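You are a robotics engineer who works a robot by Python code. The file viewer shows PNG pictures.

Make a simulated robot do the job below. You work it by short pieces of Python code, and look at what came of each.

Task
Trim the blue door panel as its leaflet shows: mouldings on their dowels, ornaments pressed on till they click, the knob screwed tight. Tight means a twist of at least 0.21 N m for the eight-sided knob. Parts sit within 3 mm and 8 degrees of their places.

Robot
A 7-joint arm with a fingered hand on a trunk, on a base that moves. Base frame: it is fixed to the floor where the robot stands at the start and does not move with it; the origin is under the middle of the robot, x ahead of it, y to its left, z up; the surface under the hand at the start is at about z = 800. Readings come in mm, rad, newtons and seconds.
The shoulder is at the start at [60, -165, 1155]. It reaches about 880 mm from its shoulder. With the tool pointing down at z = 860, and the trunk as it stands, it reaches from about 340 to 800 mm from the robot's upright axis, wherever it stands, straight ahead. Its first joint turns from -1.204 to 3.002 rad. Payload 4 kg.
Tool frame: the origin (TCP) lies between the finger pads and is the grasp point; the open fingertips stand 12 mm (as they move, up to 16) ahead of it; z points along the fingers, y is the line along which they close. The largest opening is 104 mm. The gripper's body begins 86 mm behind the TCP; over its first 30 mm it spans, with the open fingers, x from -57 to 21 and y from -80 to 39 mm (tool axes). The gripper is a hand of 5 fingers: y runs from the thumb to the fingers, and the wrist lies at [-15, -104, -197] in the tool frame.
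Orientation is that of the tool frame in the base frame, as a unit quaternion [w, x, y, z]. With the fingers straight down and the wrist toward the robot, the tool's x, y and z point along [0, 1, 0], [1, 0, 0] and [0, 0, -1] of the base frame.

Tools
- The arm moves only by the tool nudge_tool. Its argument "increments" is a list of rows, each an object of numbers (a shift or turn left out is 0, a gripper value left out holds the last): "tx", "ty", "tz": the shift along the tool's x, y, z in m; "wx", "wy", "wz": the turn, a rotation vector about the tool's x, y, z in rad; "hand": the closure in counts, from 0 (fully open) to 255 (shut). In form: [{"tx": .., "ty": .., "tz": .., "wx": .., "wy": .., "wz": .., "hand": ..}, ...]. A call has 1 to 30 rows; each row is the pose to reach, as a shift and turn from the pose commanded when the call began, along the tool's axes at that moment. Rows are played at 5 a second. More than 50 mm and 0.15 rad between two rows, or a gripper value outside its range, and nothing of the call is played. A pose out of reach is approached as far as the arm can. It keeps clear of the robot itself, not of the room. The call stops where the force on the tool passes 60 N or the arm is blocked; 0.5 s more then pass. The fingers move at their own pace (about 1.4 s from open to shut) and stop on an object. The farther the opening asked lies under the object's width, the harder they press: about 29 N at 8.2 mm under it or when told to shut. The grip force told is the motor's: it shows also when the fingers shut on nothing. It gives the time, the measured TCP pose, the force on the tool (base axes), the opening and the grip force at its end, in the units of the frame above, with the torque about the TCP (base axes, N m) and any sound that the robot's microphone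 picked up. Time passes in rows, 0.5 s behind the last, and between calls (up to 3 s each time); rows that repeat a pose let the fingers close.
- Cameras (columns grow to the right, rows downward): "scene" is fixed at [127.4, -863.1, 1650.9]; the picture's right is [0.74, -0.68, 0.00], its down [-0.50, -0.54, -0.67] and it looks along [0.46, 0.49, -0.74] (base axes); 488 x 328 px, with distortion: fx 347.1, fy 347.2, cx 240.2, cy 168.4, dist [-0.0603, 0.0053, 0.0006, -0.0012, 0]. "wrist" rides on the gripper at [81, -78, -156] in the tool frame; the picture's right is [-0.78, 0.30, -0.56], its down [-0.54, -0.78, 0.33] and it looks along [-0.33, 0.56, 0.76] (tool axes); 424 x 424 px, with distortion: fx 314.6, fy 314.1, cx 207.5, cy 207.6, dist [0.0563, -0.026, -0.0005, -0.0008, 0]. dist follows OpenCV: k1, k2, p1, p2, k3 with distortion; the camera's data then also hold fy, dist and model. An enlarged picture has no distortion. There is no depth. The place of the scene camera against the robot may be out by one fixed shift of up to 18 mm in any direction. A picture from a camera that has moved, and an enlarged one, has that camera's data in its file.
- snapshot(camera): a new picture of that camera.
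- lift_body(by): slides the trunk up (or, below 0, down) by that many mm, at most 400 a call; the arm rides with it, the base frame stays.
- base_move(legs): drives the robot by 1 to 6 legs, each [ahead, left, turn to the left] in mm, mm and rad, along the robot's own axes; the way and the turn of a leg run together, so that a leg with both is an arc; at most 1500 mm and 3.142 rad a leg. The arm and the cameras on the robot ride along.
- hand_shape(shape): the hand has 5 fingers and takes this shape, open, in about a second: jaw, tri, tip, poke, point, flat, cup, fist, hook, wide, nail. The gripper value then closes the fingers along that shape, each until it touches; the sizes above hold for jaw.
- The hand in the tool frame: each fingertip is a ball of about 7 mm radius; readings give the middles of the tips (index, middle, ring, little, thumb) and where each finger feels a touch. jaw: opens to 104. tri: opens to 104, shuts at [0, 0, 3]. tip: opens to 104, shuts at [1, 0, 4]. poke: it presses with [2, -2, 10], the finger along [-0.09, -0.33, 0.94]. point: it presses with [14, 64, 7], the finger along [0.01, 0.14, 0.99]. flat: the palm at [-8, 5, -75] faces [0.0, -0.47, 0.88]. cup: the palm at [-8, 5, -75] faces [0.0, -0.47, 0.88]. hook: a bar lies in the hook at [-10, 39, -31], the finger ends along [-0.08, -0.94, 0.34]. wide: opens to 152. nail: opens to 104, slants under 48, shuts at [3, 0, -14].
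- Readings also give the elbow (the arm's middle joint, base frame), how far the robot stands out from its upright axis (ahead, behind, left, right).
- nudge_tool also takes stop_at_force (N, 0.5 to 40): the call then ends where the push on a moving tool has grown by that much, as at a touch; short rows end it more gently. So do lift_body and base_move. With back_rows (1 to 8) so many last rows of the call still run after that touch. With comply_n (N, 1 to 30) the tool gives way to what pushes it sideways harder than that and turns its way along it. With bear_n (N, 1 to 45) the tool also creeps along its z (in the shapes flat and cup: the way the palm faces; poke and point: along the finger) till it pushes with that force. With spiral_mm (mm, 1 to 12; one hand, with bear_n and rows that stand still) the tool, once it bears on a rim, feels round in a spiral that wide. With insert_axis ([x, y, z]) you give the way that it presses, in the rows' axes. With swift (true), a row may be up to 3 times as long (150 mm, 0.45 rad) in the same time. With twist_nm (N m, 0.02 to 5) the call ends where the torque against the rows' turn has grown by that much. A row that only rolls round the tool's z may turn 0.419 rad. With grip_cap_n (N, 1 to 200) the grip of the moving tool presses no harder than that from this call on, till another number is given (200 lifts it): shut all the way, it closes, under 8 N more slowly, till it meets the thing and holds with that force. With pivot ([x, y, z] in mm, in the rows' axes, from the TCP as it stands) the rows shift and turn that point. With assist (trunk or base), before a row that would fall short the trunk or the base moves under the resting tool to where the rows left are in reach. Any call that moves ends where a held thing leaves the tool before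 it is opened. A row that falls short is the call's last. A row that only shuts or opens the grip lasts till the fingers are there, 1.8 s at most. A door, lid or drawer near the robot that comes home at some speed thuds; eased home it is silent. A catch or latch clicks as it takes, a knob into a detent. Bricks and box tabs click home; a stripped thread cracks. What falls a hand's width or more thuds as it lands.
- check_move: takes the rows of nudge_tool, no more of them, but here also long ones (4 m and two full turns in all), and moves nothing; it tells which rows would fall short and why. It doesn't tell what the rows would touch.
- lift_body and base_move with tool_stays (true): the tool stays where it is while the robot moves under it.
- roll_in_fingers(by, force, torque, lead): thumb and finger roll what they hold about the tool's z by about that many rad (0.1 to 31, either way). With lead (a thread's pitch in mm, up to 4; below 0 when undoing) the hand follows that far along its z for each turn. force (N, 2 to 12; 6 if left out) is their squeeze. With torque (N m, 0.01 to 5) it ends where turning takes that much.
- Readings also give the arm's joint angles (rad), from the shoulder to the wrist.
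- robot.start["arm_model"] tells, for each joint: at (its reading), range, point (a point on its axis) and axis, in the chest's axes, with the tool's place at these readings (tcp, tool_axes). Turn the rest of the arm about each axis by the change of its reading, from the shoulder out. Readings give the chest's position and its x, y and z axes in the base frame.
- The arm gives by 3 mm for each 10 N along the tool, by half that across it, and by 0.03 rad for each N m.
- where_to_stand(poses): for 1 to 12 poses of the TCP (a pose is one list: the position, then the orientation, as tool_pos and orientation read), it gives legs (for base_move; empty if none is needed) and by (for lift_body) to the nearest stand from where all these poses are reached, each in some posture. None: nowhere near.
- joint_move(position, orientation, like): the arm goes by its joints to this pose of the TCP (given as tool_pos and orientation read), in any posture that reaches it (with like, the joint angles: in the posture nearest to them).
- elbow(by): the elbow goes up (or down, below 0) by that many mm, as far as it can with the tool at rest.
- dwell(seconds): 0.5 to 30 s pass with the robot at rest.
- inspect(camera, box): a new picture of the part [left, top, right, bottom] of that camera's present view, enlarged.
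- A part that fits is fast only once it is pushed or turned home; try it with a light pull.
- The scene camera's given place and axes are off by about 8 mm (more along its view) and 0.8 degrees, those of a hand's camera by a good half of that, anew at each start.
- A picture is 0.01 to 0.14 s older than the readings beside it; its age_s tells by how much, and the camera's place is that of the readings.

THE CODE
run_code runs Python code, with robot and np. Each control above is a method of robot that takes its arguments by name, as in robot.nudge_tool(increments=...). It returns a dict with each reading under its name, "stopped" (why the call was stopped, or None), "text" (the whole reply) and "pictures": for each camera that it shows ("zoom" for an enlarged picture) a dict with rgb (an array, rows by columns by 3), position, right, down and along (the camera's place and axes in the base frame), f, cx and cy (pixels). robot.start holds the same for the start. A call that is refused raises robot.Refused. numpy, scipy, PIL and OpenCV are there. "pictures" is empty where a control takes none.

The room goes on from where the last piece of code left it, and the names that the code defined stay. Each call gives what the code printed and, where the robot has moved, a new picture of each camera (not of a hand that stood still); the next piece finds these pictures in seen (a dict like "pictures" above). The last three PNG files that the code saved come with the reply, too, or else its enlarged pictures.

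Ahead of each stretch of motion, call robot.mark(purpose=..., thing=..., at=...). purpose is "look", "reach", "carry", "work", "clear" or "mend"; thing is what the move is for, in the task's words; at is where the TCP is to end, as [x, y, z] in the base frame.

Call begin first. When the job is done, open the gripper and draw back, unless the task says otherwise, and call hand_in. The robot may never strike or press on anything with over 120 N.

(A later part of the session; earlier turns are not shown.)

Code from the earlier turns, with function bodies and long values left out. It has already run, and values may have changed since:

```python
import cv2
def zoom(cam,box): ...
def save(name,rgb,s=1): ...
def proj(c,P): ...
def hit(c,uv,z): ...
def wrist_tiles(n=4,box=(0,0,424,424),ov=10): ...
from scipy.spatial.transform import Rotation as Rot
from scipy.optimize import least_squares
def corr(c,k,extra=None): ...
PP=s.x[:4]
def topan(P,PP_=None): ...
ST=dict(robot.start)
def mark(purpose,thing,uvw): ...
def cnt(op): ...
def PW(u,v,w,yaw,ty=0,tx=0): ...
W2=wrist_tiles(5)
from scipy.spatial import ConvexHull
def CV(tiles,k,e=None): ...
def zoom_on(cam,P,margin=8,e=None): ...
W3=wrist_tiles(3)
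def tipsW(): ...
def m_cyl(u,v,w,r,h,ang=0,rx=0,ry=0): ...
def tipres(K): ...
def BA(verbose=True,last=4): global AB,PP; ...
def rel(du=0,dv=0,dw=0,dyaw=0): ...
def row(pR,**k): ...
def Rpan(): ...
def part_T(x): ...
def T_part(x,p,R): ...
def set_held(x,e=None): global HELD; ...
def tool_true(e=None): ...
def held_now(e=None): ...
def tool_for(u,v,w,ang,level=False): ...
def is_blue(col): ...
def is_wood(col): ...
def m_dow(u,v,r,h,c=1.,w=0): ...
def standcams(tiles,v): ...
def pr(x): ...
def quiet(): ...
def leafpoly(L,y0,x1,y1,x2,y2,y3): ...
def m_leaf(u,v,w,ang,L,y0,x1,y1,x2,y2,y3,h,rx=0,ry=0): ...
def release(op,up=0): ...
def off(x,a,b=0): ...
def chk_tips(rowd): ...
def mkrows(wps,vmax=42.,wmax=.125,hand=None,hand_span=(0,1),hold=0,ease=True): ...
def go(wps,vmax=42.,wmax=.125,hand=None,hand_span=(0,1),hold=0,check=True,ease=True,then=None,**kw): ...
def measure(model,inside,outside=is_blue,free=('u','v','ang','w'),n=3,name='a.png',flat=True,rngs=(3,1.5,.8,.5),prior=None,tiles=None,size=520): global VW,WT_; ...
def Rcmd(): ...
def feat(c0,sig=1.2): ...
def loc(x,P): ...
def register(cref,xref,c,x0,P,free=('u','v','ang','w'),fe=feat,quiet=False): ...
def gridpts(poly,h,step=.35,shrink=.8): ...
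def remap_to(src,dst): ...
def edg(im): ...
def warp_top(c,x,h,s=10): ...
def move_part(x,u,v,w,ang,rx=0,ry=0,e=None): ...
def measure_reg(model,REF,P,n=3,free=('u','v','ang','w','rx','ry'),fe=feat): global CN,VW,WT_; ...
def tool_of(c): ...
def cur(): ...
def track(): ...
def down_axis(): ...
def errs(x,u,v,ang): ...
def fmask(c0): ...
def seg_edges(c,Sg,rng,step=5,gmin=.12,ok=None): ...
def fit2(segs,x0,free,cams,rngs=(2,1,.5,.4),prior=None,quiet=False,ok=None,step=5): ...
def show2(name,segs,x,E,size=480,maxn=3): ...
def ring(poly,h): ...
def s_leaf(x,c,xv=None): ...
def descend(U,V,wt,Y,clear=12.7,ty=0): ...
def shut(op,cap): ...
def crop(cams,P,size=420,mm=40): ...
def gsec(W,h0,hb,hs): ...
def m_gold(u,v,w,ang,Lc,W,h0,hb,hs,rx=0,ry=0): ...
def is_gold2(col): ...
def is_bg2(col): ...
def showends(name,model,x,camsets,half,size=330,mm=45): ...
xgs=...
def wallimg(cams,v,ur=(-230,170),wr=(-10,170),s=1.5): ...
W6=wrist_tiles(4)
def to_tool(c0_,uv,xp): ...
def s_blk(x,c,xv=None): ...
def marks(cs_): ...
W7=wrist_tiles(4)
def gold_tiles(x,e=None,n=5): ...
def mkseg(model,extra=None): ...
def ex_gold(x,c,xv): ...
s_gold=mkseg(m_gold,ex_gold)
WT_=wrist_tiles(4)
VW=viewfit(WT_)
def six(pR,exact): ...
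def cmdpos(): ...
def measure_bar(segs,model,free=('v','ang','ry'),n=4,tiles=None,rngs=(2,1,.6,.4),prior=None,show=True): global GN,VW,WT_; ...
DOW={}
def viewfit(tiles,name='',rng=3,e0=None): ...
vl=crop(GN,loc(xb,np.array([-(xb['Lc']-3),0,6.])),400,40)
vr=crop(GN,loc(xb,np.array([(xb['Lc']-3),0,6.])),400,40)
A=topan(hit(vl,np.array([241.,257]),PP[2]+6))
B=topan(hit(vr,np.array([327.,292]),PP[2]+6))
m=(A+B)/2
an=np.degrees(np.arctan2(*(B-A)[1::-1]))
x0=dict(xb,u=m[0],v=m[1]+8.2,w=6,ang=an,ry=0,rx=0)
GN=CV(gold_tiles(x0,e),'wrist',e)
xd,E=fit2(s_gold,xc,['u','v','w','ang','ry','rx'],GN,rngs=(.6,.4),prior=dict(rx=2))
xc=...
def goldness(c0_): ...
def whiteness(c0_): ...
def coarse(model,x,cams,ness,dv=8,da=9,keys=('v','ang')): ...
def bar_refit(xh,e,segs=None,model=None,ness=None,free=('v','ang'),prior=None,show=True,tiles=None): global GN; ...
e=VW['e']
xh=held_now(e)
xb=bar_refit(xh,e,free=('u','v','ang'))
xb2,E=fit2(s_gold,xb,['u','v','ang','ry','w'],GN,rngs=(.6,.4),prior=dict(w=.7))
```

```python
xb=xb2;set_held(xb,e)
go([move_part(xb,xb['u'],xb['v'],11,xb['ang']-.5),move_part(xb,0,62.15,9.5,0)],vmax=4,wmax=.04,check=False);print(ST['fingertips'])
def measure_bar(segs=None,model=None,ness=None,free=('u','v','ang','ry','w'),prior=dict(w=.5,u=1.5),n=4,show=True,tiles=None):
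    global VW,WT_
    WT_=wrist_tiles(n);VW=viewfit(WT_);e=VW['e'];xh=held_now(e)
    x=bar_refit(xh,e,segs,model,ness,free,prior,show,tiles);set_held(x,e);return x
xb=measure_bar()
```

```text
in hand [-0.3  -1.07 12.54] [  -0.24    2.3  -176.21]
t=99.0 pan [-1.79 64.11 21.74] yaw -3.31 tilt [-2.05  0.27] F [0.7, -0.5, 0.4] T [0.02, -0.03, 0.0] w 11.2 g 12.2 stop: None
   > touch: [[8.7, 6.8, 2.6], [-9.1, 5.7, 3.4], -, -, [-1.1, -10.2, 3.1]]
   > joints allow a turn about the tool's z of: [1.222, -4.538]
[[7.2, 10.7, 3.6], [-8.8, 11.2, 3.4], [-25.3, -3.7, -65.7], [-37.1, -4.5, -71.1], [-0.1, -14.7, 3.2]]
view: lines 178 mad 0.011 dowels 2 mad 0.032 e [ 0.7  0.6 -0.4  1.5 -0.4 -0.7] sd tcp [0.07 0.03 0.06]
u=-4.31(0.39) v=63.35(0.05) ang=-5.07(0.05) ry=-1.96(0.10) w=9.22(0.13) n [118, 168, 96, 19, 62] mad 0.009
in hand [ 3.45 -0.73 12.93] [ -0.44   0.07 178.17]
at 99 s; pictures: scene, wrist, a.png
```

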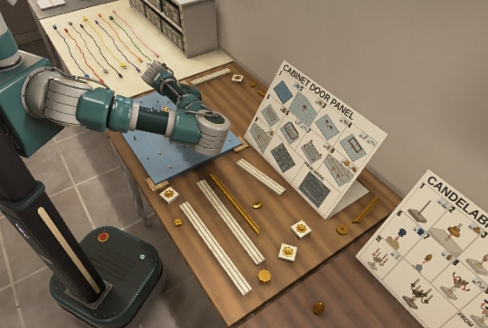

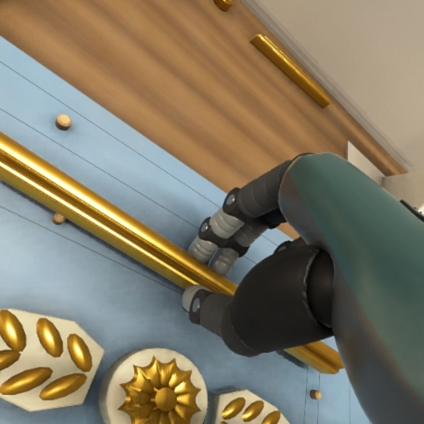

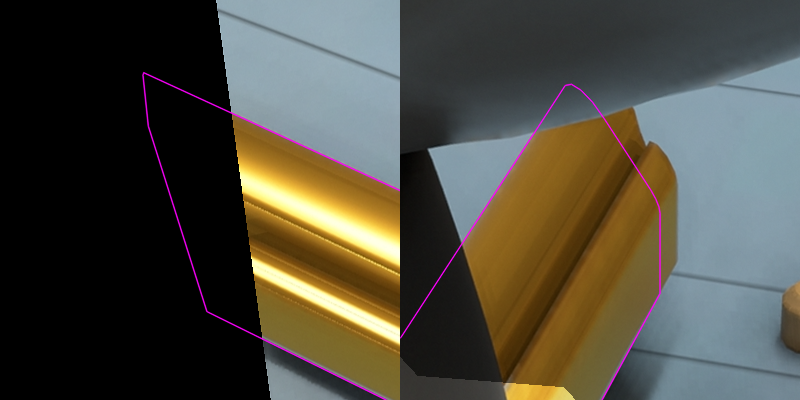

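```python
def end_search(model,x,cams,ness,rng=8):
    t=np.radians(x['ang']);mk=lambda a:dict(x,u=x['u']+a*np.cos(t),v=x['v']+a*np.sin(t))
    def score(xx):
        s=0
        for c in cams:
            M=ness(c['src']);uv=proj(c,model(**xx));m=np.zeros(M.shape,np.uint8);cv2.fillConvexPoly(m,(uv[ConvexHull(uv).vertices]*16).astype(np.int32),1,cv2.LINE_8,4)
            s+=((M-.5)*(1-fmask(c['src'])))[m>0].sum()/(c['f']**2)*np.linalg.norm(loc(xx,np.zeros(3))-c['position'])**2
        return s
    A=np.arange(-rng,rng+.1,.4);return mk(max(A,key=lambda a:score(mk(a))))
def bar_refit(xh,e,segs=None,model=None,ness=None,free=('v','ang'),prior=None,show=True,tiles=None):
    global GN
    segs=segs or s_gold;model=model or m_gold;ness=ness or goldness
    z=zoom('wrist',[0,20,380,400]);x=coarse(model,xh,CV([z],'wrist',e),ness)
    GN=CV((tiles or gold_tiles)(x,e),'wrist',e);across='v' if abs(np.cos(np.radians(x['ang'])))>.7 else 'u'
    x,E=fit2(segs,x,[across,'ang','ry'],GN,rngs=(2,1,.5),prior=dict(ry=2),quiet=True)
    x=end_search(model,x,[GN[0],GN[-1]],ness)
    x,E=fit2(segs,x,list(free),GN,rngs=(1.2,.6,.4),prior=prior)
    if show: showends('a.png',model,x,[(GN,-1),(GN,1)],x['Lc']-3,size=400,mm=40)
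    return x
xb=bar_refit(xb,VW['e'],free=('u','v','ang','ry','w'),prior=dict(w=.5,u=1.5),show=False);set_held(xb,VW['e'])
go([move_part(xb,0,62.15,9.0,0)],vmax=4,wmax=.04,check=False);print(ST['fingertips'])
xb=measure_bar()
```

```text
u=0.54(0.40) v=62.87(0.04) ang=-5.13(0.05) ry=-2.07(0.10) w=9.51(0.13) n [106, 167, 105, 14, 88] mad 0.008
in hand [-1.42 -0.94 12.81] [ -0.44  -0.05 178.11]
t=100.5 pan [-2.74 62.33 23.4 ] yaw 1.56 tilt [-0.03  0.8 ] F [0.2, 0.4, -0.2] T [0.01, 0.03, -0.01] w 11.2 g 11.9 stop: None
   > touch: [[8.0, 5.7, 2.8], [-9.2, 5.1, 3.2], -, -, [-0.5, -10.3, 3.2]]
   > joints allow a turn about the tool's z of: [1.396, -4.363]
[[7.2, 10.7, 3.6], [-8.8, 11.2, 3.4], [-25.3, -3.7, -65.7], [-37.1, -4.5, -71.1], [-0.1, -14.7, 3.2]]
view: lines 144 mad 0.015 dowels 2 mad 0.056 e [ 0.2  1.5  0.6  0.8  0.5 -0.1] sd tcp [0.08 0.06 0.07]
u=-0.11(0.39) v=61.05(0.06) ang=-0.36(0.05) ry=-0.11(0.10) w=9.78(0.14) n [126, 166, 99, 18, 79] mad 0.007
in hand [-1.4  -0.92 12.85] [ -0.44  -0.09 178.06]
at 100 s; pictures: scene, wrist, a.png
```

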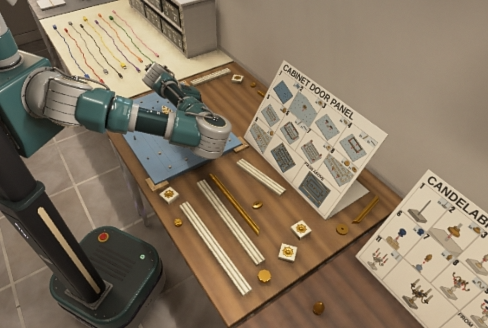

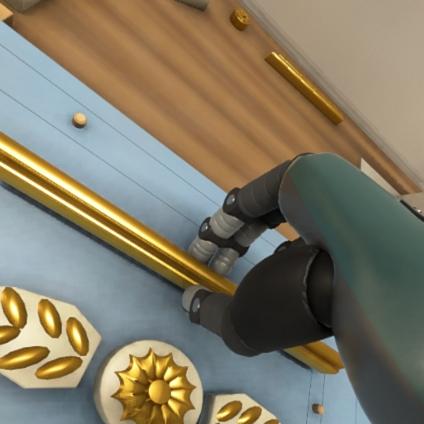

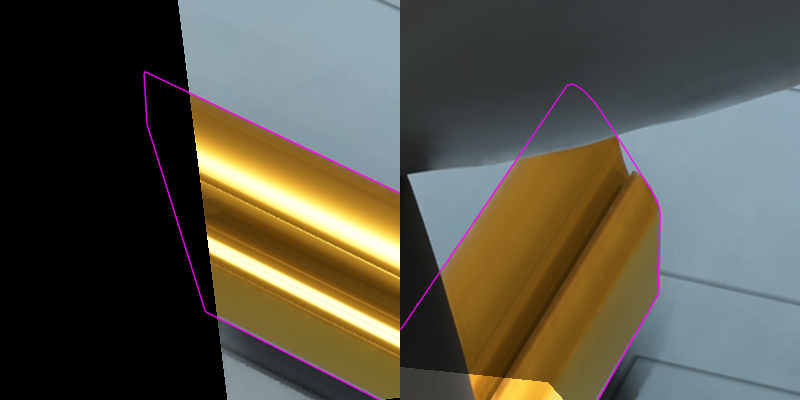

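```python
def enderr(x,u,v,ang,half): d=errs(x,u,v,ang);return np.hypot(d[0],d[1])+abs(np.radians(d[2]))*half
go([move_part(xb,0,62.15,7.8,0)],vmax=4,check=False)
xb=measure_bar(show=False);print('err',enderr(xb,0,62.15,0,85))
if enderr(xb,0,62.15,0,85)<1.1:
    go([move_part(xb,0,62.15,6.3,0),move_part(xb,0,62.15,-2,0)],vmax=2,check=False,ease=False,stop_at_force=4)
    xb=measure_bar()
else: quiet()
```

```text
t=101.3 pan [-0.93 64.07 20.26] yaw 1.65 tilt [0.22 0.29] F [-0.2, -1.7, -0.6] T [0.01, 0.01, 0.03] w 11.2 g 12.2 stop: None
   > touch: [[7.9, 6.0, 2.8], [-8.7, 6.4, 2.9], -, -, [-0.8, -10.6, 2.8]]
   > joints allow a turn about the tool's z of: [1.396, -4.363]
view: lines 143 mad 0.015 dowels 2 mad 0.050 e [0.  1.2 0.5 0.6 0.1 2.1] sd tcp [0.08 0.06 0.07]
u=1.01(0.39) v=62.68(0.06) ang=-0.37(0.05) ry=0.21(0.10) w=6.64(0.14) n [124, 166, 97, 18, 81] mad 0.007
in hand [-1.25 -0.92 12.84] [ -0.44  -0.09 178.06]
err 1.6861455821363187
at 101 s; pictures: scene, wrist, n.png
```

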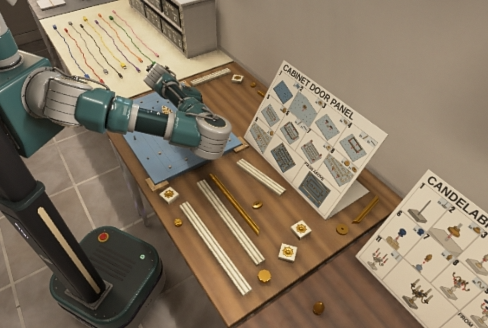

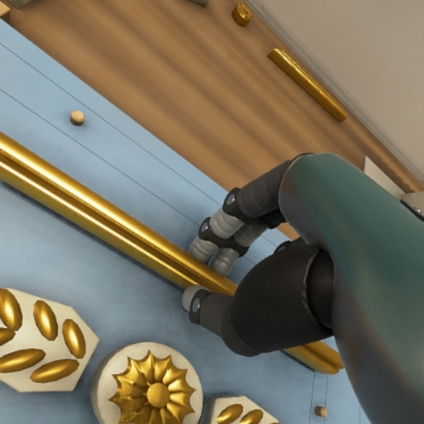

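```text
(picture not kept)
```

```python
go([move_part(xb,0.2,62.25,6.0,0),move_part(xb,0.2,62.25,-2,0)],vmax=1.6,check=False,ease=False,stop_at_force=4)
xb=measure_bar(prior=dict(w=1.5,u=1.5))
```

```text
t=102.7 pan [-1.31 63.3  13.1 ] yaw 2.06 tilt [-0.08 -0.06] F [-0.4, 0.1, 1.8] T [-0.02, 0.0, 0.0] w 11.2 g 11.5 stop: None
   > touch: [[8.7, 6.8, 4.1], [-9.2, 6.0, 2.9], -, -, [-0.7, -9.9, 3.3]]
   > joints allow a turn about the tool's z of: [1.396, -4.363]
view: lines 134 mad 0.013 dowels 2 mad 0.050 e [-0.5  0.6  0.8  1.   0.7 -0. ] sd tcp [0.07 0.06 0.07]
u=0.98(0.40) v=62.77(0.07) ang=0.07(0.05) ry=0.07(0.10) w=-1.04(0.15) n [125, 166, 96, 19, 85] mad 0.012
in hand [-2.03 -0.6  13.18] [ -0.44   0.17 177.99]
at 103 s; pictures: scene, wrist, a.png
```

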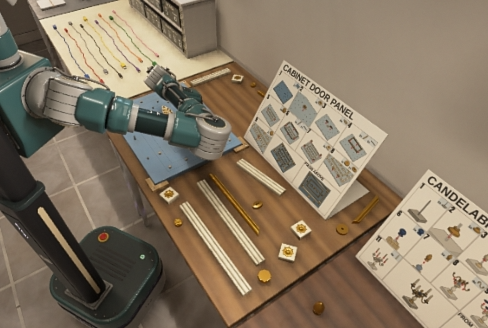

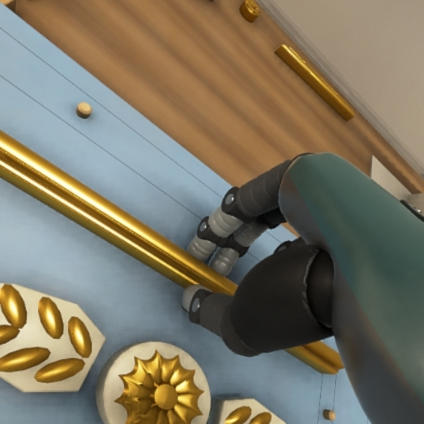

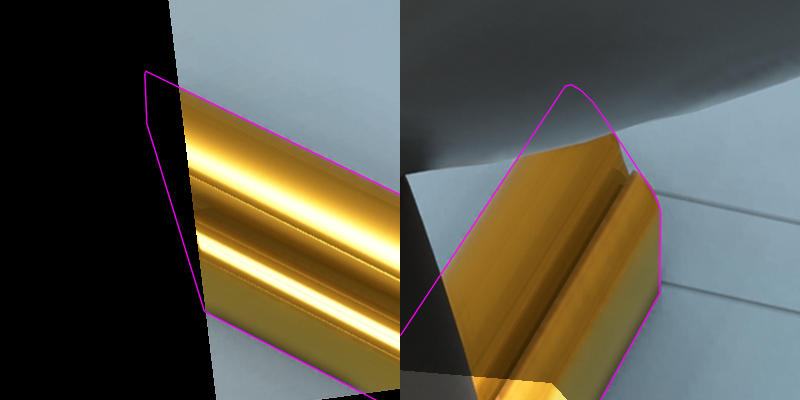

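```python
go([rel(0,0,-3.5)],vmax=1.8,check=False,ease=False)
WT_=wrist_tiles(4);VW=viewfit(WT_);e=VW['e'];GN=CV(gold_tiles(xb,e),'wrist',e)
xc,E=fit2(s_gold,dict(xb,u=0.1,v=62.2,w=0,rx=0,ry=0),['u','v','ang','W','hb'],GN,rngs=(1.2,.6,.4),prior=dict(W=.15))
xd,E=fit2(s_gold,dict(xb),['u','v','ang','w','ry'],GN,rngs=(1.2,.6,.4))
release(34)
# knuckle reach against opening, from earlier wrist pictures
def tocam(tiles,name):
    vc=crop(CV(tiles,'wrist'),tool_of(tiles[0])[0]+tool_of(tiles[0])[1]@np.array([12,50,-20.]),420,70);p,R=tool_of(tiles[0]);im=vc['rgb']
    for y in(50,60,70):
        a=proj(vc,p+np.array([[16,y,10],[16,y,-60.]])@R.T);cv2.line(im,tuple(map(int,a[0])),tuple(map(int,a[1])),(255,0,0),1)
    cv2.putText(im,name,(5,20),0,.6,(0,255,255),2);return im
save('a.png',np.hstack([tocam(W2,'102'),tocam(W3,'61'),tocam(W6,'34'),tocam(W7,'11')]))
```

```text
t=103.3 pan [-0.6  63.47 11.85] yaw 2.10 tilt [-0.08  0.2 ] F [0.5, -1.2, 7.1] T [-0.01, 0.0, -0.01] w 11.9 g 12.0 stop: None
   > touch: [[9.4, 5.5, 3.0], [-8.8, 6.4, 2.8], -, -, [0.2, -10.5, 4.4]]
   > joints allow a turn about the tool's z of: [1.396, -4.363]
view: lines 136 mad 0.011 dowels 2 mad 0.050 e [-0.8 -0.   0.1  0.1 -0.2  1.7] sd tcp [0.07 0.06 0.07]
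u=-0.49(0.11) v=62.35(0.04) ang=0.04(0.01) W=16.06(0.08) hb=2.71(0.39) n [126, 165, 96, 23, 81] mad 0.011
u=1.22(0.41) v=62.82(0.07) ang=0.07(0.05) w=-1.26(0.15) ry=0.07(0.10) n [126, 165, 96, 23, 81] mad 0.010
t=105.9 pan [-1.15 62.89 12.43] yaw 2.02 tilt [0.04 0.16] F [0.1, -0.4, -0.8] T [-0.01, -0.02, 0.01] w 34.1 g 0.0 stop: None
   > mean force: [-0.35, -0.03, 0.01]
   > joints allow a turn about the tool's z of: [1.396, -4.363]
at 106 s; pictures: scene, wrist, a.png
```

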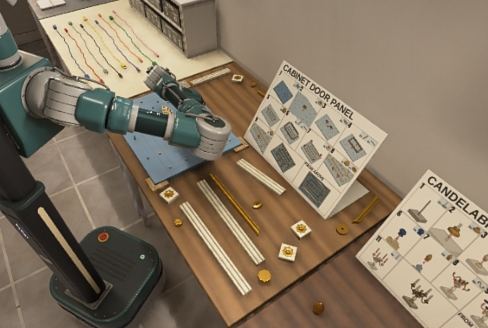

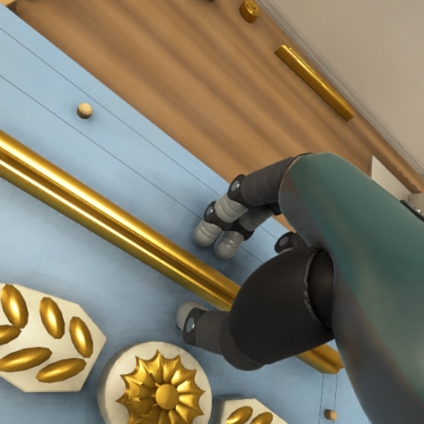

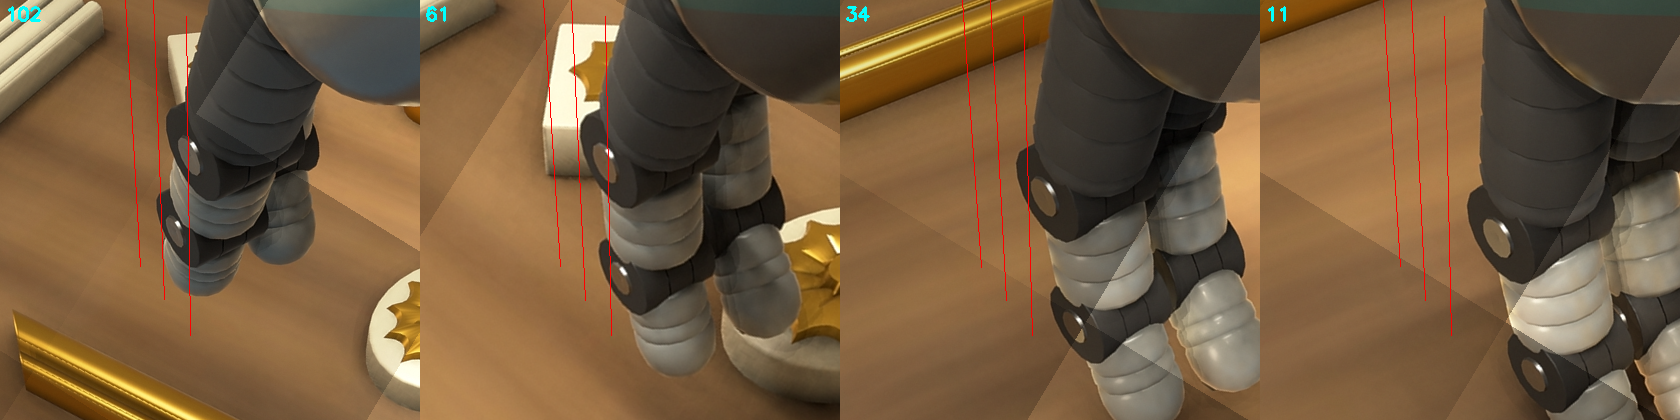

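```python
GOLD=dict(W=16.05,h0=10.,hb=2.9,hs=1.5);DOW.pop('gl11',None)
xs=dict(xgs,w=-18.2,Lc=61.8,**GOLD)
U,V=off(xs,25,20);print(U,V)
mark('reach','short gold moulding',[U,V,-5])
go([rel(0,0,22),PW(20,220,48,3),PW(U,V-3,22,4.6)],hand=cnt(60),hand_span=(.3,1));print(ST['joint angles'])
W9=wrist_tiles(3);c9=CV(W9,'wrist')
xs,E=fit2(s_gold,xs,['u','v','ang'],c9,rngs=(4,2,1,.5));showends('a.png',m_gold,xs,[(c9,-1),(c9,1)],60,size=400,mm=50)
p,R=cur();zs=zoom_on('scene',p+np.array([[0,90,10],[0,-70,10],[0,50,-200.]])@R.T);save('b.png',zs['rgb'],2)
```

```text
40.199215159081795 365.47662035109903
t=108.4 pan [ 42.19 362.04  21.09] yaw 4.59 tilt [ 0.15 -0.06] F [-1.1, -0.2, 0.3] T [0.03, -0.04, 0.0] w 59.4 g 0.0 stop: None
   > joints allow a turn about the tool's z of: [1.047, -1.047]
[1.122, 0.799, -1.066, 1.023, 0.815, -1.031, 0.716]
u=63.64(0.06) v=386.49(0.02) ang=184.52(0.04) n [29, 118, 27] mad 0.089
at 108 s; pictures: scene, wrist, a.png, b.png
```

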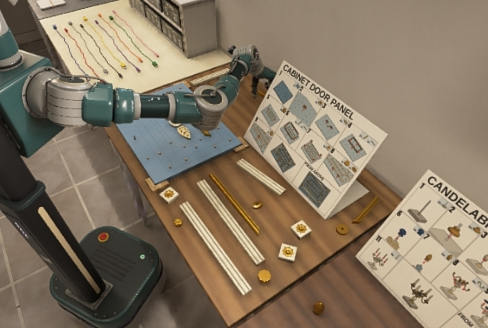

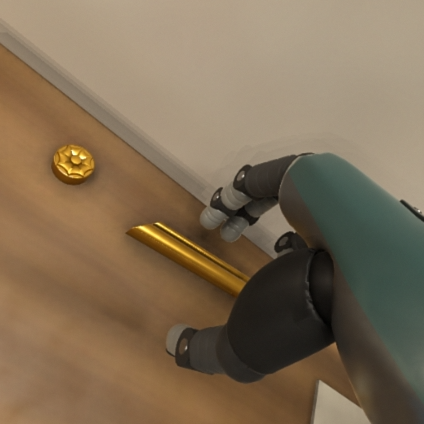

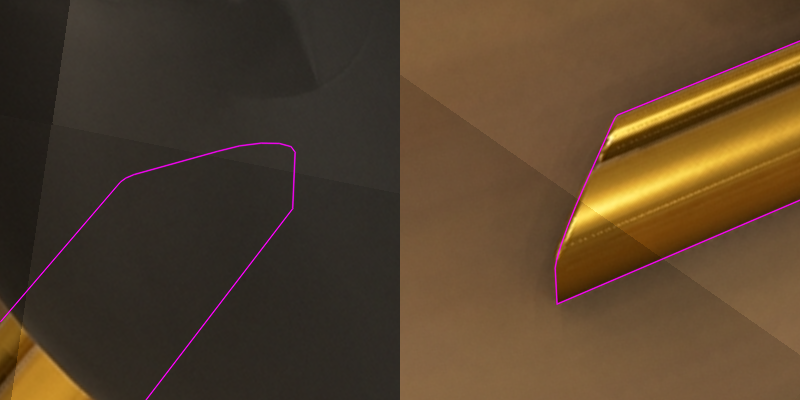

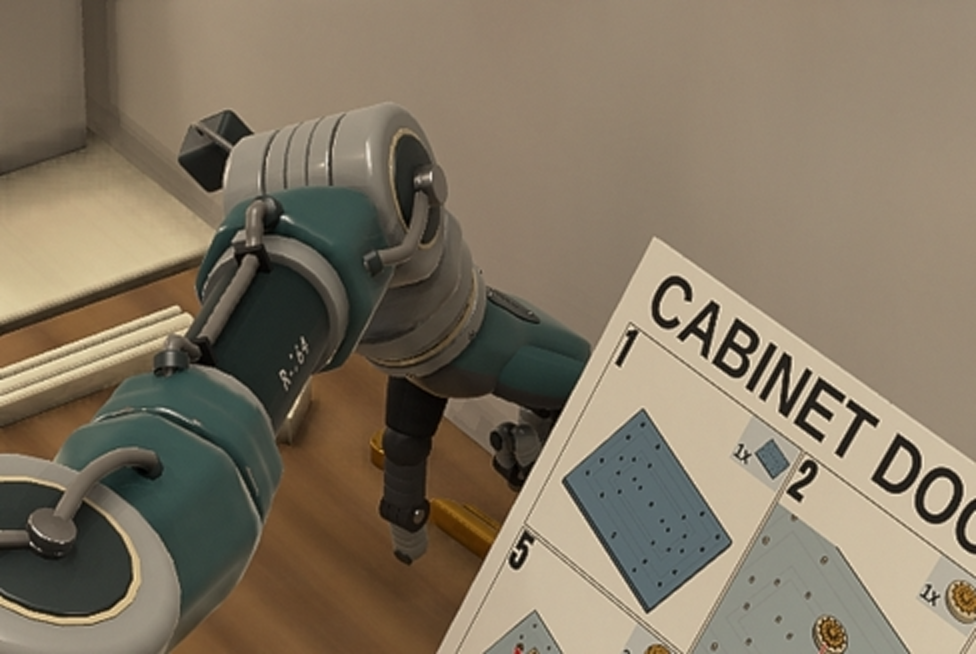

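```python
U,V=off(xs,25,19.5)
descend(U,V,-18.2,4.5,clear=12.8)
if ST['stopped'] is None or topan(cur()[0])[2]<-4:
    shut(0,12);print(ST['fingertips'])
    p,R=cur();tp=topan(p);xh=dict(xs,u=tp[0]+25,v=tp[1]+2,rx=0,ry=0)
    xb=bar_refit(xh,None,free=('u','v','ang'));set_held(xb)
```

```text
t=110.9 pan [ 39.29 364.53  -3.82] yaw 4.41 tilt [ 0.14 -0.14] F [0.5, 0.3, -0.1] T [0.0, -0.01, -0.02] w 59.4 g 0.1 stop: None
   > joints allow a turn about the tool's z of: [1.047, -0.873]
t=113.4 pan [ 39.74 364.65  -3.48] yaw 4.51 tilt [ 0.05 -0.06] F [1.0, 0.8, -0.3] T [-0.02, 0.01, 0.02] w 12.1 g 11.8 stop: None
   > mean force: [-0.01, -0.14, 0.13]
   > touch: [[7.2, 7.0, 3.6], [-8.3, 8.2, 2.9], -, -, [1.0, -8.6, 3.3]]
   > joints allow a turn about the tool's z of: [1.047, -0.873]
[[8.3, 12.1, 3.5], [-7.4, 13.2, 3.5], [-24.4, -7.3, -57.3], [-35.2, -8.8, -63.0], [-0.4, -14.3, 2.6]]
u=65.22(0.04) v=368.21(0.02) ang=188.14(0.03) n [22, 10, 61, 127, 130] mad 0.095
in hand [-25.69   1.56  14.7 ] [-0.06 -2.    3.64]
at 113 s; pictures: scene, wrist, a.png
```

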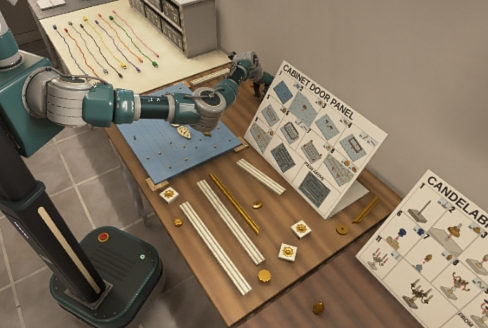

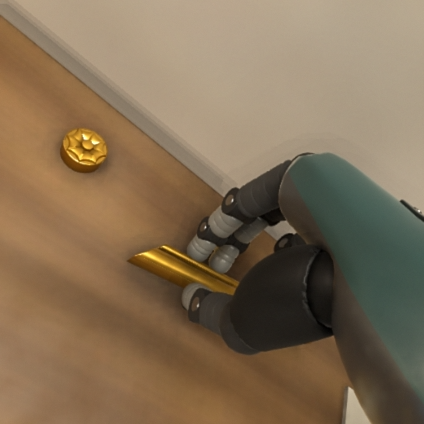

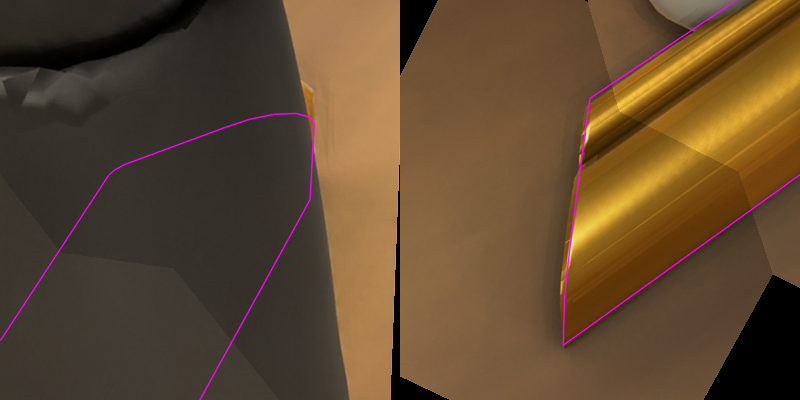

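```python
xb,E=fit2(s_gold,dict(xb,ry=0,rx=0),['u','v','ang'],GN,rngs=(1.5,.8,.4));set_held(xb)
mark('carry','short gold moulding',[127,-25,13])
go([rel(0,-6,26),PW(65,220,50,18),PW(110,70,50,58),tool_for(130,0,21,270,True)]);print(ST['joint angles'],ST['fingertips'])
xb=measure_bar(free=('u','v','ang','ry','w'),prior=dict(w=.7,ry=2))
```

```text
u=65.74(0.05) v=368.65(0.02) ang=187.95(0.02) n [21, 11, 61, 127, 130] mad 0.079
in hand [-26.24   1.95  14.7 ] [-0.06  0.05  3.44]
t=117.8 pan [131.56 -25.84  35.83] yaw 86.51 tilt [0.06 0.18] F [0.4, 0.7, 0.1] T [-0.01, 0.0, -0.02] w 11.0 g 11.7 stop: None
   > touch: [[8.6, 6.5, 4.2], [-9.0, 6.3, 4.1], -, -, [1.0, -8.5, 3.3]]
   > joints allow a turn about the tool's z of: [0.175, -3.142]
[0.798, 1.789, -1.265, 2.248, 1.897, -0.585, -0.799] [[8.9, 11.1, 4.1], [-8.4, 12.1, 3.9], [-24.7, -4.6, -65.5], [-37.9, -5.6, -71.1], [-0.4, -14.3, 2.6]]
view: lines 789 mad 0.050 dowels 8 mad 0.055 e [-0.5 -0.3 -0.4  0.5 -0.1  0.4] sd tcp [0.03 0.03 0.05]
u=129.66(0.11) v=1.01(0.14) ang=-89.56(0.07) ry=8.19(0.20) w=22.02(0.24) n [23, 17, 97, 110] mad 0.113
in hand [-27.47   3.55  13.93] [-0.05  8.26  3.96]
at 118 s; pictures: scene, wrist, a.png
```

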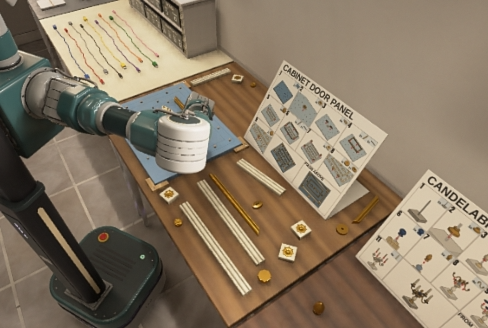

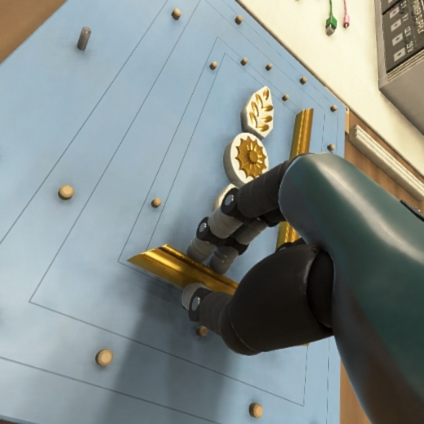

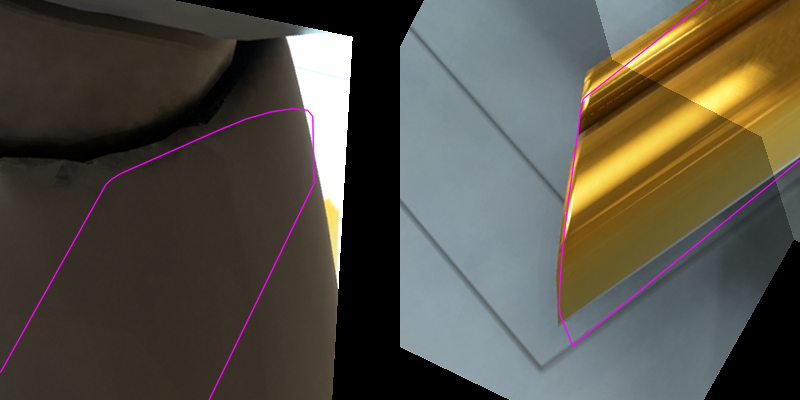

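```python
def about(x,ga,dlat=0,dang=0,dlon=0,dry=0,dw=0):
    p,R=part_T(x);g=p+R@[ga,0,9];x2=dict(x,ang=x['ang']+dang,ry=x.get('ry',0)+dry);_,R2=part_T(x2)
    return T_part(x2,g+R@[dlon,dlat,0]+[0,0,dw]-R2@[ga,0,9],R2)
def grid_fit(model,x,cams,ness,ga,dl=3,da=9,dlon=3):
    def score(xx):
        s=0;X=model(**xx)
        for c in cams:
            if 'sc' not in c: c['sc']=(ness(c['src'])-.45)*(1-fmask(c['src']))/c['f']**2
            uv=proj(c,X);m=np.zeros(c['sc'].shape,np.uint8);cv2.fillConvexPoly(m,(uv[ConvexHull(uv).vertices]*16).astype(np.int32),1,cv2.LINE_8,4);s+=c['sc'][m>0].sum()
        return s
    for it in range(3):
        b=max([(a,b) for a in np.linspace(-dl,dl,7) for b in np.linspace(-da,da,13)],key=lambda g:score(about(x,ga,*g)));x=about(x,ga,*b)
        b=max(np.linspace(-dlon,dlon,13),key=lambda g:score(about(x,ga,dlon=g)));x=about(x,ga,dlon=b);dl/=2.5;da/=3;dlon/=2
    return x
HG=(np.array([-26.24,1.95,14.7]),np.diag([1,-1,-1.])@Rot.from_euler('xyz',[-.06,.05,3.44],degrees=True).as_matrix(),dict(xb));HELD=HG
e=VW['e'];xh=held_now(e);pr(xh)
GN=CV([zoom('wrist',[115,205,245,335]),zoom('wrist',[118,230,190,302]),zoom('wrist',[275,310,346,381])],'wrist',e)
x1=grid_fit(m_gold,xh,GN[:1],goldness,26);pr(x1)
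x2,E=fit2(s_gold,x1,['u','v','ang'],GN,rngs=(1.,.6,.4))
x3,E=fit2(s_gold,x2,['u','v','ang','w','ry','rx'],GN,rngs=(.8,.6,.4),prior=dict(w=1,rx=2));show2('a.png',s_gold,x3,E)
zs=zoom_on('scene',m_gold(**x3));cz=corr(zs,'scene');im=cv2.resize(zs['rgb'],None,fx=2,fy=2,interpolation=cv2.INTER_CUBIC);uv=proj(cz,m_gold(**x3))*2+.5
cv2.polylines(im,[(uv[ConvexHull(uv).vertices]*16).astype(np.int32)],True,(255,0,255),1,cv2.LINE_AA,4);save('b.png',im)
```

```text
{'u': 131.18, 'v': -0.32, 'w': 21.25, 'ang': -90.05, 'Lc': 61.8, 'W': 16.05, 'h0': 10.0, 'hb': 2.9, 'hs': 1.5, 'rx': -0.27, 'ry': -0.02}
{'u': 132.72, 'v': 0.55, 'w': 21.25, 'ang': -92.05, 'Lc': 61.8, 'W': 16.05, 'h0': 10.0, 'hb': 2.9, 'hs': 1.5, 'rx': -0.27, 'ry': -0.02}
u=132.42(0.04) v=-0.04(0.04) ang=-91.46(0.05) n [106, 148, 6] mad 0.062
u=132.16(0.11) v=-0.15(0.16) ang=-91.26(0.07) w=21.14(0.31) ry=-0.21(0.14) rx=-1.84(0.48) n [107, 147, 7] mad 0.063
at 118 s; pictures: a.png, b.png
```

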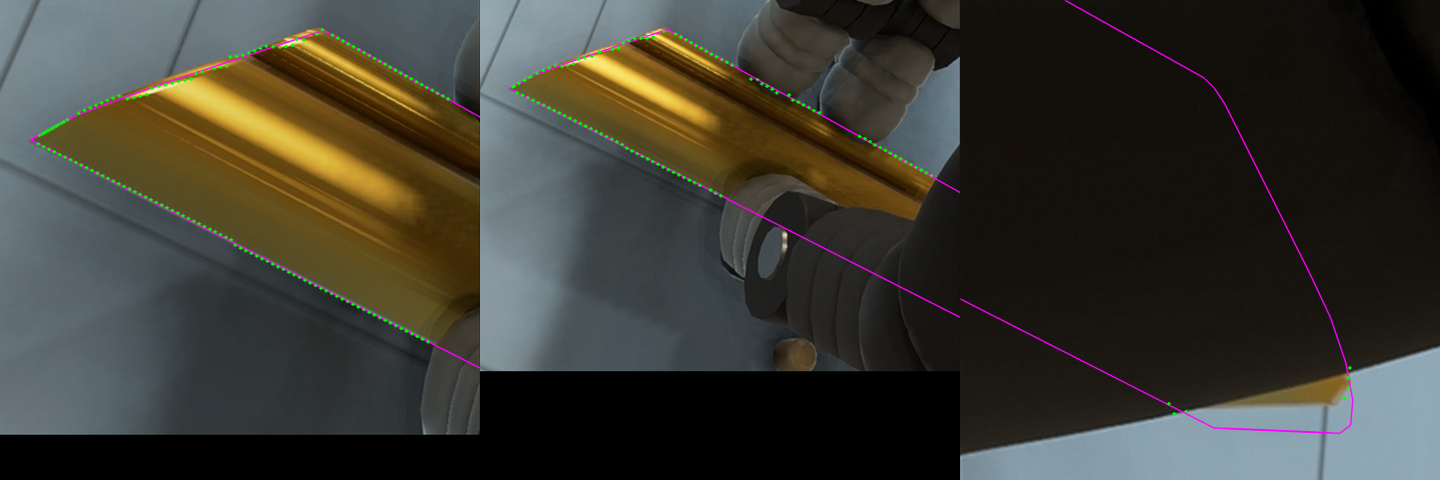

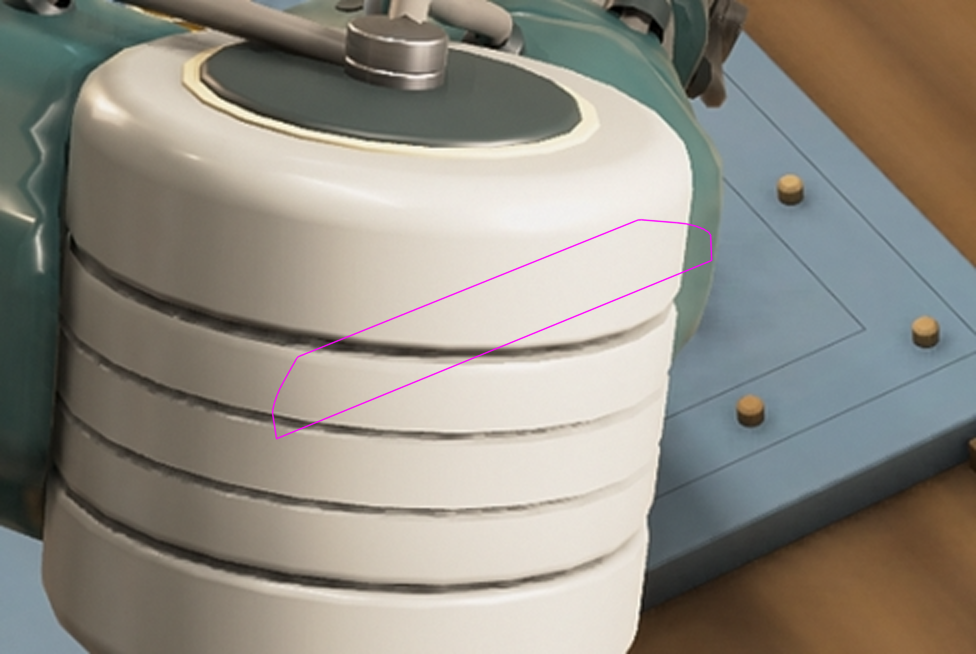

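```python
best=None
for dry in(-.5,-1,-1.5,-2):
    xx,E=fit2(s_gold,about(dict(x2),26,dry=dry,dang=.45*dry*0),['u','v','ang'],GN[:2],rngs=(1.,.5),quiet=True)
    xx,E=fit2(s_gold,xx,['u','v','ang','w','ry'],GN,rngs=(.8,.5,.4),prior=dict(w=.7),step=4)
    if best is None or len(E[-1][1])*(len(E)==3)>best[0]: best=(len(E[-1][1])*(len(E)==3),xx,E)
x3,E=best[1:];show2('a.png',s_gold,x3,E)
```

```text
u=132.05(0.08) v=0.14(0.09) ang=-91.38(0.06) w=20.48(0.17) ry=0.01(0.12) n [136, 179, 8] mad 0.053
u=131.86(0.08) v=-0.01(0.09) ang=-91.16(0.06) w=20.00(0.17) ry=-0.58(0.12) n [135, 180, 10] mad 0.060
u=131.81(0.08) v=0.02(0.09) ang=-91.15(0.05) w=20.00(0.17) ry=-0.48(0.11) n [136, 181, 8] mad 0.061
u=131.39(0.07) v=-0.17(0.11) ang=-90.73(0.04) w=19.17(0.17) ry=-1.30(0.18) n [136, 182, 27] mad 0.073
at 118 s; pictures: a.png
```

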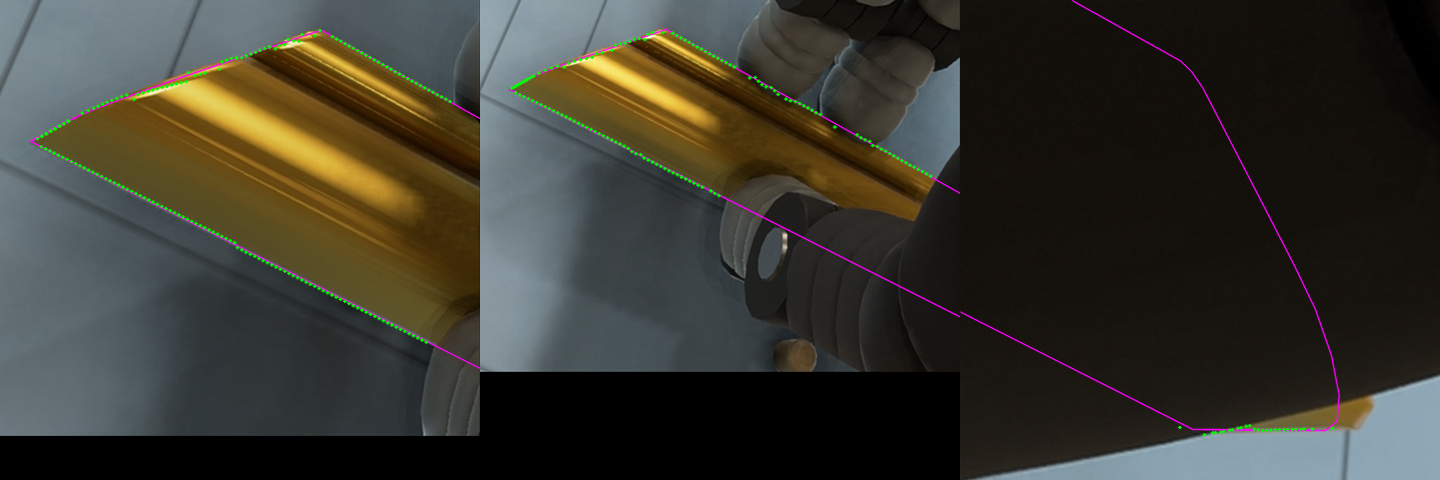

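```python
c=GN[2];im=np.clip(c['rgb'].astype(float)*1.0,0,255).astype(np.uint8);S=4;x0,y0=160,230
def tipP(x): return loc(x,np.array([[-(x['Lc']+8.02),8.02,10.],[-(x['Lc']+8.02),8.02,0]]))
uv=proj(c,tipP(x2));x0,y0=(uv.mean(0)-70).astype(int);im=cv2.resize(im[y0:y0+140,x0:x0+140],None,fx=S,fy=S,interpolation=cv2.INTER_CUBIC)
for xx,col in((x2,(255,0,0)),(x3,(0,255,0))):
    for q in (proj(c,tipP(xx))-[x0,y0]+.5)*S: cv2.circle(im,tuple(map(int,q)),3,col,-1)
save('a.png',im);print(x0,y0)
```

```text
101 161
at 118 s; pictures: a.png
```

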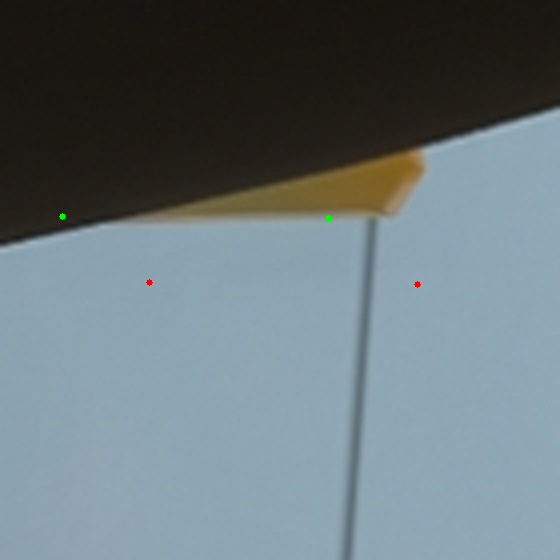

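```python
def fit2(segs,x0,free,cams,rngs=(2,1,.5,.4),prior=None,quiet=False,ok=None,step=5,pts=()):
    x=dict(x0)
    for rng in rngs:
        E=[]
        for c in cams:
            es=seg_edges(c,segs(x,c),rng,ok=ok,step=step)
            if len(es): E.append((c,np.array([e[0] for e in es]),np.array([e[1] for e in es]),np.array([e[2] for e in es]),dict(x)))
        if not E: print('no edges');return x,E
        def f(y):
            xx=dict(x);xx.update(zip(free,y));r=[]
            for c,I,Q,pm,xv in E:
                Sg=segs(xx,c,xv);a=proj(c,Sg[I,0]);d=proj(c,Sg[I,1])-a;d/=np.linalg.norm(d,axis=1)[:,None];q=Q-a;r.append((q[:,0]*d[:,1]-q[:,1]*d[:,0])/pm)
            r=np.concatenate(r);sc=max(.08,rng/4);r=np.sign(r)*sc*np.sqrt(np.log1p((r/sc)**2));o=[r,[(xx[k]-x0[k])*.15/(prior[k] if prior and k in prior else 20) for k in free]]
            for c,Pl,uv,wt in pts: P=loc(xx,np.array(Pl,float));o.append((proj(c,P)-uv)/c['f']*((P-c['position'])@c['along'])*wt)
            return np.concatenate(o)
        s=least_squares(f,[x[k] for k in free]);x.update(zip(free,map(float,s.x)))
    if not quiet:
        sd=np.sqrt(np.diag(np.linalg.inv(s.jac.T@s.jac)))*.15
        print(' '.join('%s=%.2f(%.2f)'%(k,x[k],d) for k,d in zip(free,sd)),'n',[len(e[1]) for e in E],'mad %.3f'%np.median(np.abs(s.fun)))
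    return x,E
tipuv=np.array([397,215])/4-.5+[x0,y0]
for h_ in(10,11):
    x4,E=fit2(s_gold,x2,['u','v','ang','w','ry','rx'],GN,rngs=(1.,.8,.5,.4),prior=dict(w=.5,rx=1.5),pts=[(GN[2],[-69.82,8.02,h_],tipuv,2.)])
show2('a.png',s_gold,x4,E)
```

```text
u=131.07(0.08) v=0.33(0.12) ang=-90.86(0.04) w=19.61(0.22) ry=0.24(0.11) rx=-0.62(0.36) n [104, 148, 25] mad 0.049
u=131.56(0.08) v=-0.26(0.13) ang=-90.66(0.05) w=19.99(0.23) ry=-0.71(0.11) rx=0.13(0.35) n [109, 149, 24] mad 0.058
at 118 s; pictures: a.png
```

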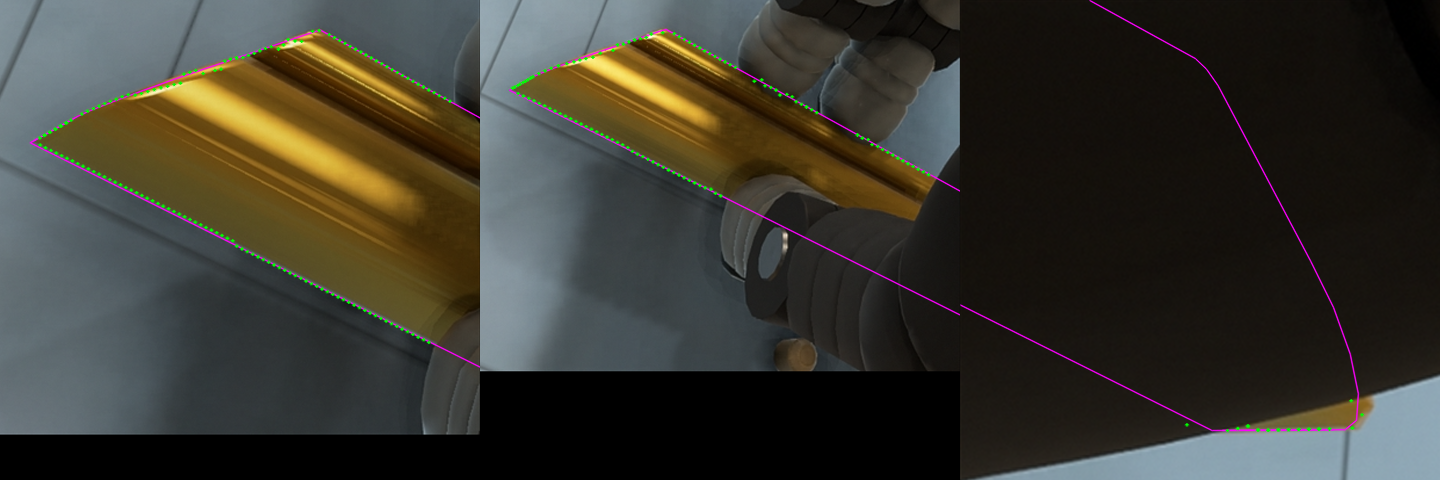

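```python
x4.update(u=131.35,v=0.,ang=-90.75,w=20.1,ry=-.2,rx=-.3);set_held(x4,e);GREF=list(GN)
def look(n=4):
    global VW,WT_
    WT_=wrist_tiles(n);VW=viewfit(WT_);xh=held_now(VW['e']);pr({k:xh[k] for k in('u','v','w','ang','rx','ry')});return xh
def same(boxes,REF,name='a.png'):
    global GN
    GN=CV([zoom('wrist',b) for b in boxes],'wrist',VW['e'])
    save(name,np.hstack([np.dstack([edg(remap_to(r,g)),edg(g['rgb']),edg(g['rgb'])]) for r,g in zip(REF,GN)]))
BX=[[115,205,245,335],[118,230,190,302],[275,310,346,381]]
mark('work','short gold moulding',[127,-25,14])
go([move_part(x4,128.8,0,8.5,-90)],vmax=5,check=False)
xb=look();same(BX,GREF)
```

```text
in hand [-26.57   1.8   15.85] [-0.09 -0.13  2.74]
t=119.2 pan [128.15 -25.5   25.54] yaw 87.01 tilt [-0.42 -0.02] F [0.9, -0.7, -0.3] T [0.0, -0.03, -0.02] w 11.0 g 11.8 stop: None
   > touch: [[8.3, 6.1, 3.9], [-8.7, 6.6, 3.8], -, -, [0.9, -8.7, 2.7]]
   > joints allow a turn about the tool's z of: [0.175, -3.142]
view: lines 757 mad 0.045 dowels 8 mad 0.055 e [-0.6  0.7  0.3  0.4 -2.2  1.3] sd tcp [0.02 0.03 0.05]
{'u': 128.38, 'v': 0.8, 'w': 8.78, 'ang': -90.25, 'rx': -0.03, 'ry': 0.14}
at 119 s; pictures: scene, wrist, a.png
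```

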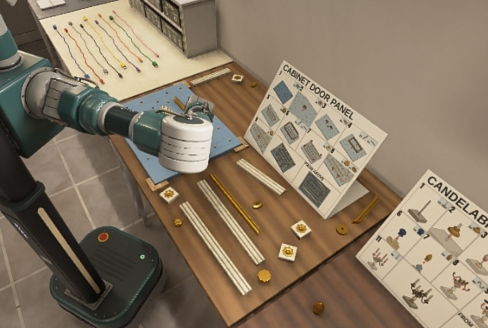

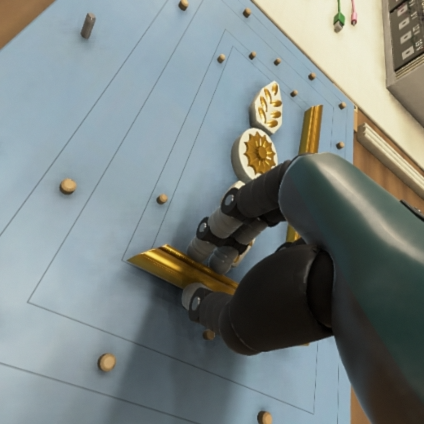

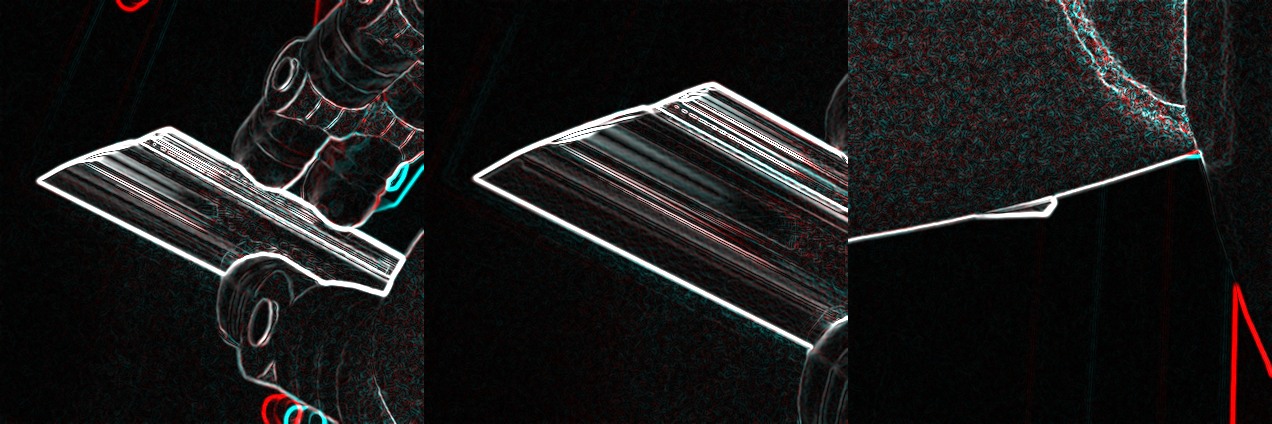

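```python
go([move_part(xb,127.4,-.1,7,-90),move_part(xb,127.4,-.1,-2.5,-90)],vmax=1.6,check=False,ease=False,stop_at_force=4)
xb=look();same(BX,GREF)
```

```text
t=121.1 pan [126.8  -26.68  14.57] yaw 87.49 tilt [-0.08 -0.31] F [1.7, 0.2, 1.8] T [0.0, 0.03, -0.01] w 11.1 g 12.1 stop: None
   > touch: [[8.0, 6.0, 4.0], [-9.2, 6.9, 4.0], -, -, [0.1, -9.3, 3.6]]
   > joints allow a turn about the tool's z of: [0.175, -3.142]
view: lines 727 mad 0.045 dowels 8 mad 0.071 e [-0.2  0.3  0.4 -0.5 -1.3  0.2] sd tcp [0.03 0.03 0.05]
{'u': 126.48, 'v': -0.06, 'w': -1.88, 'ang': -89.77, 'rx': 0.28, 'ry': -0.12}
at 121 s; pictures: scene, wrist, a.png
```

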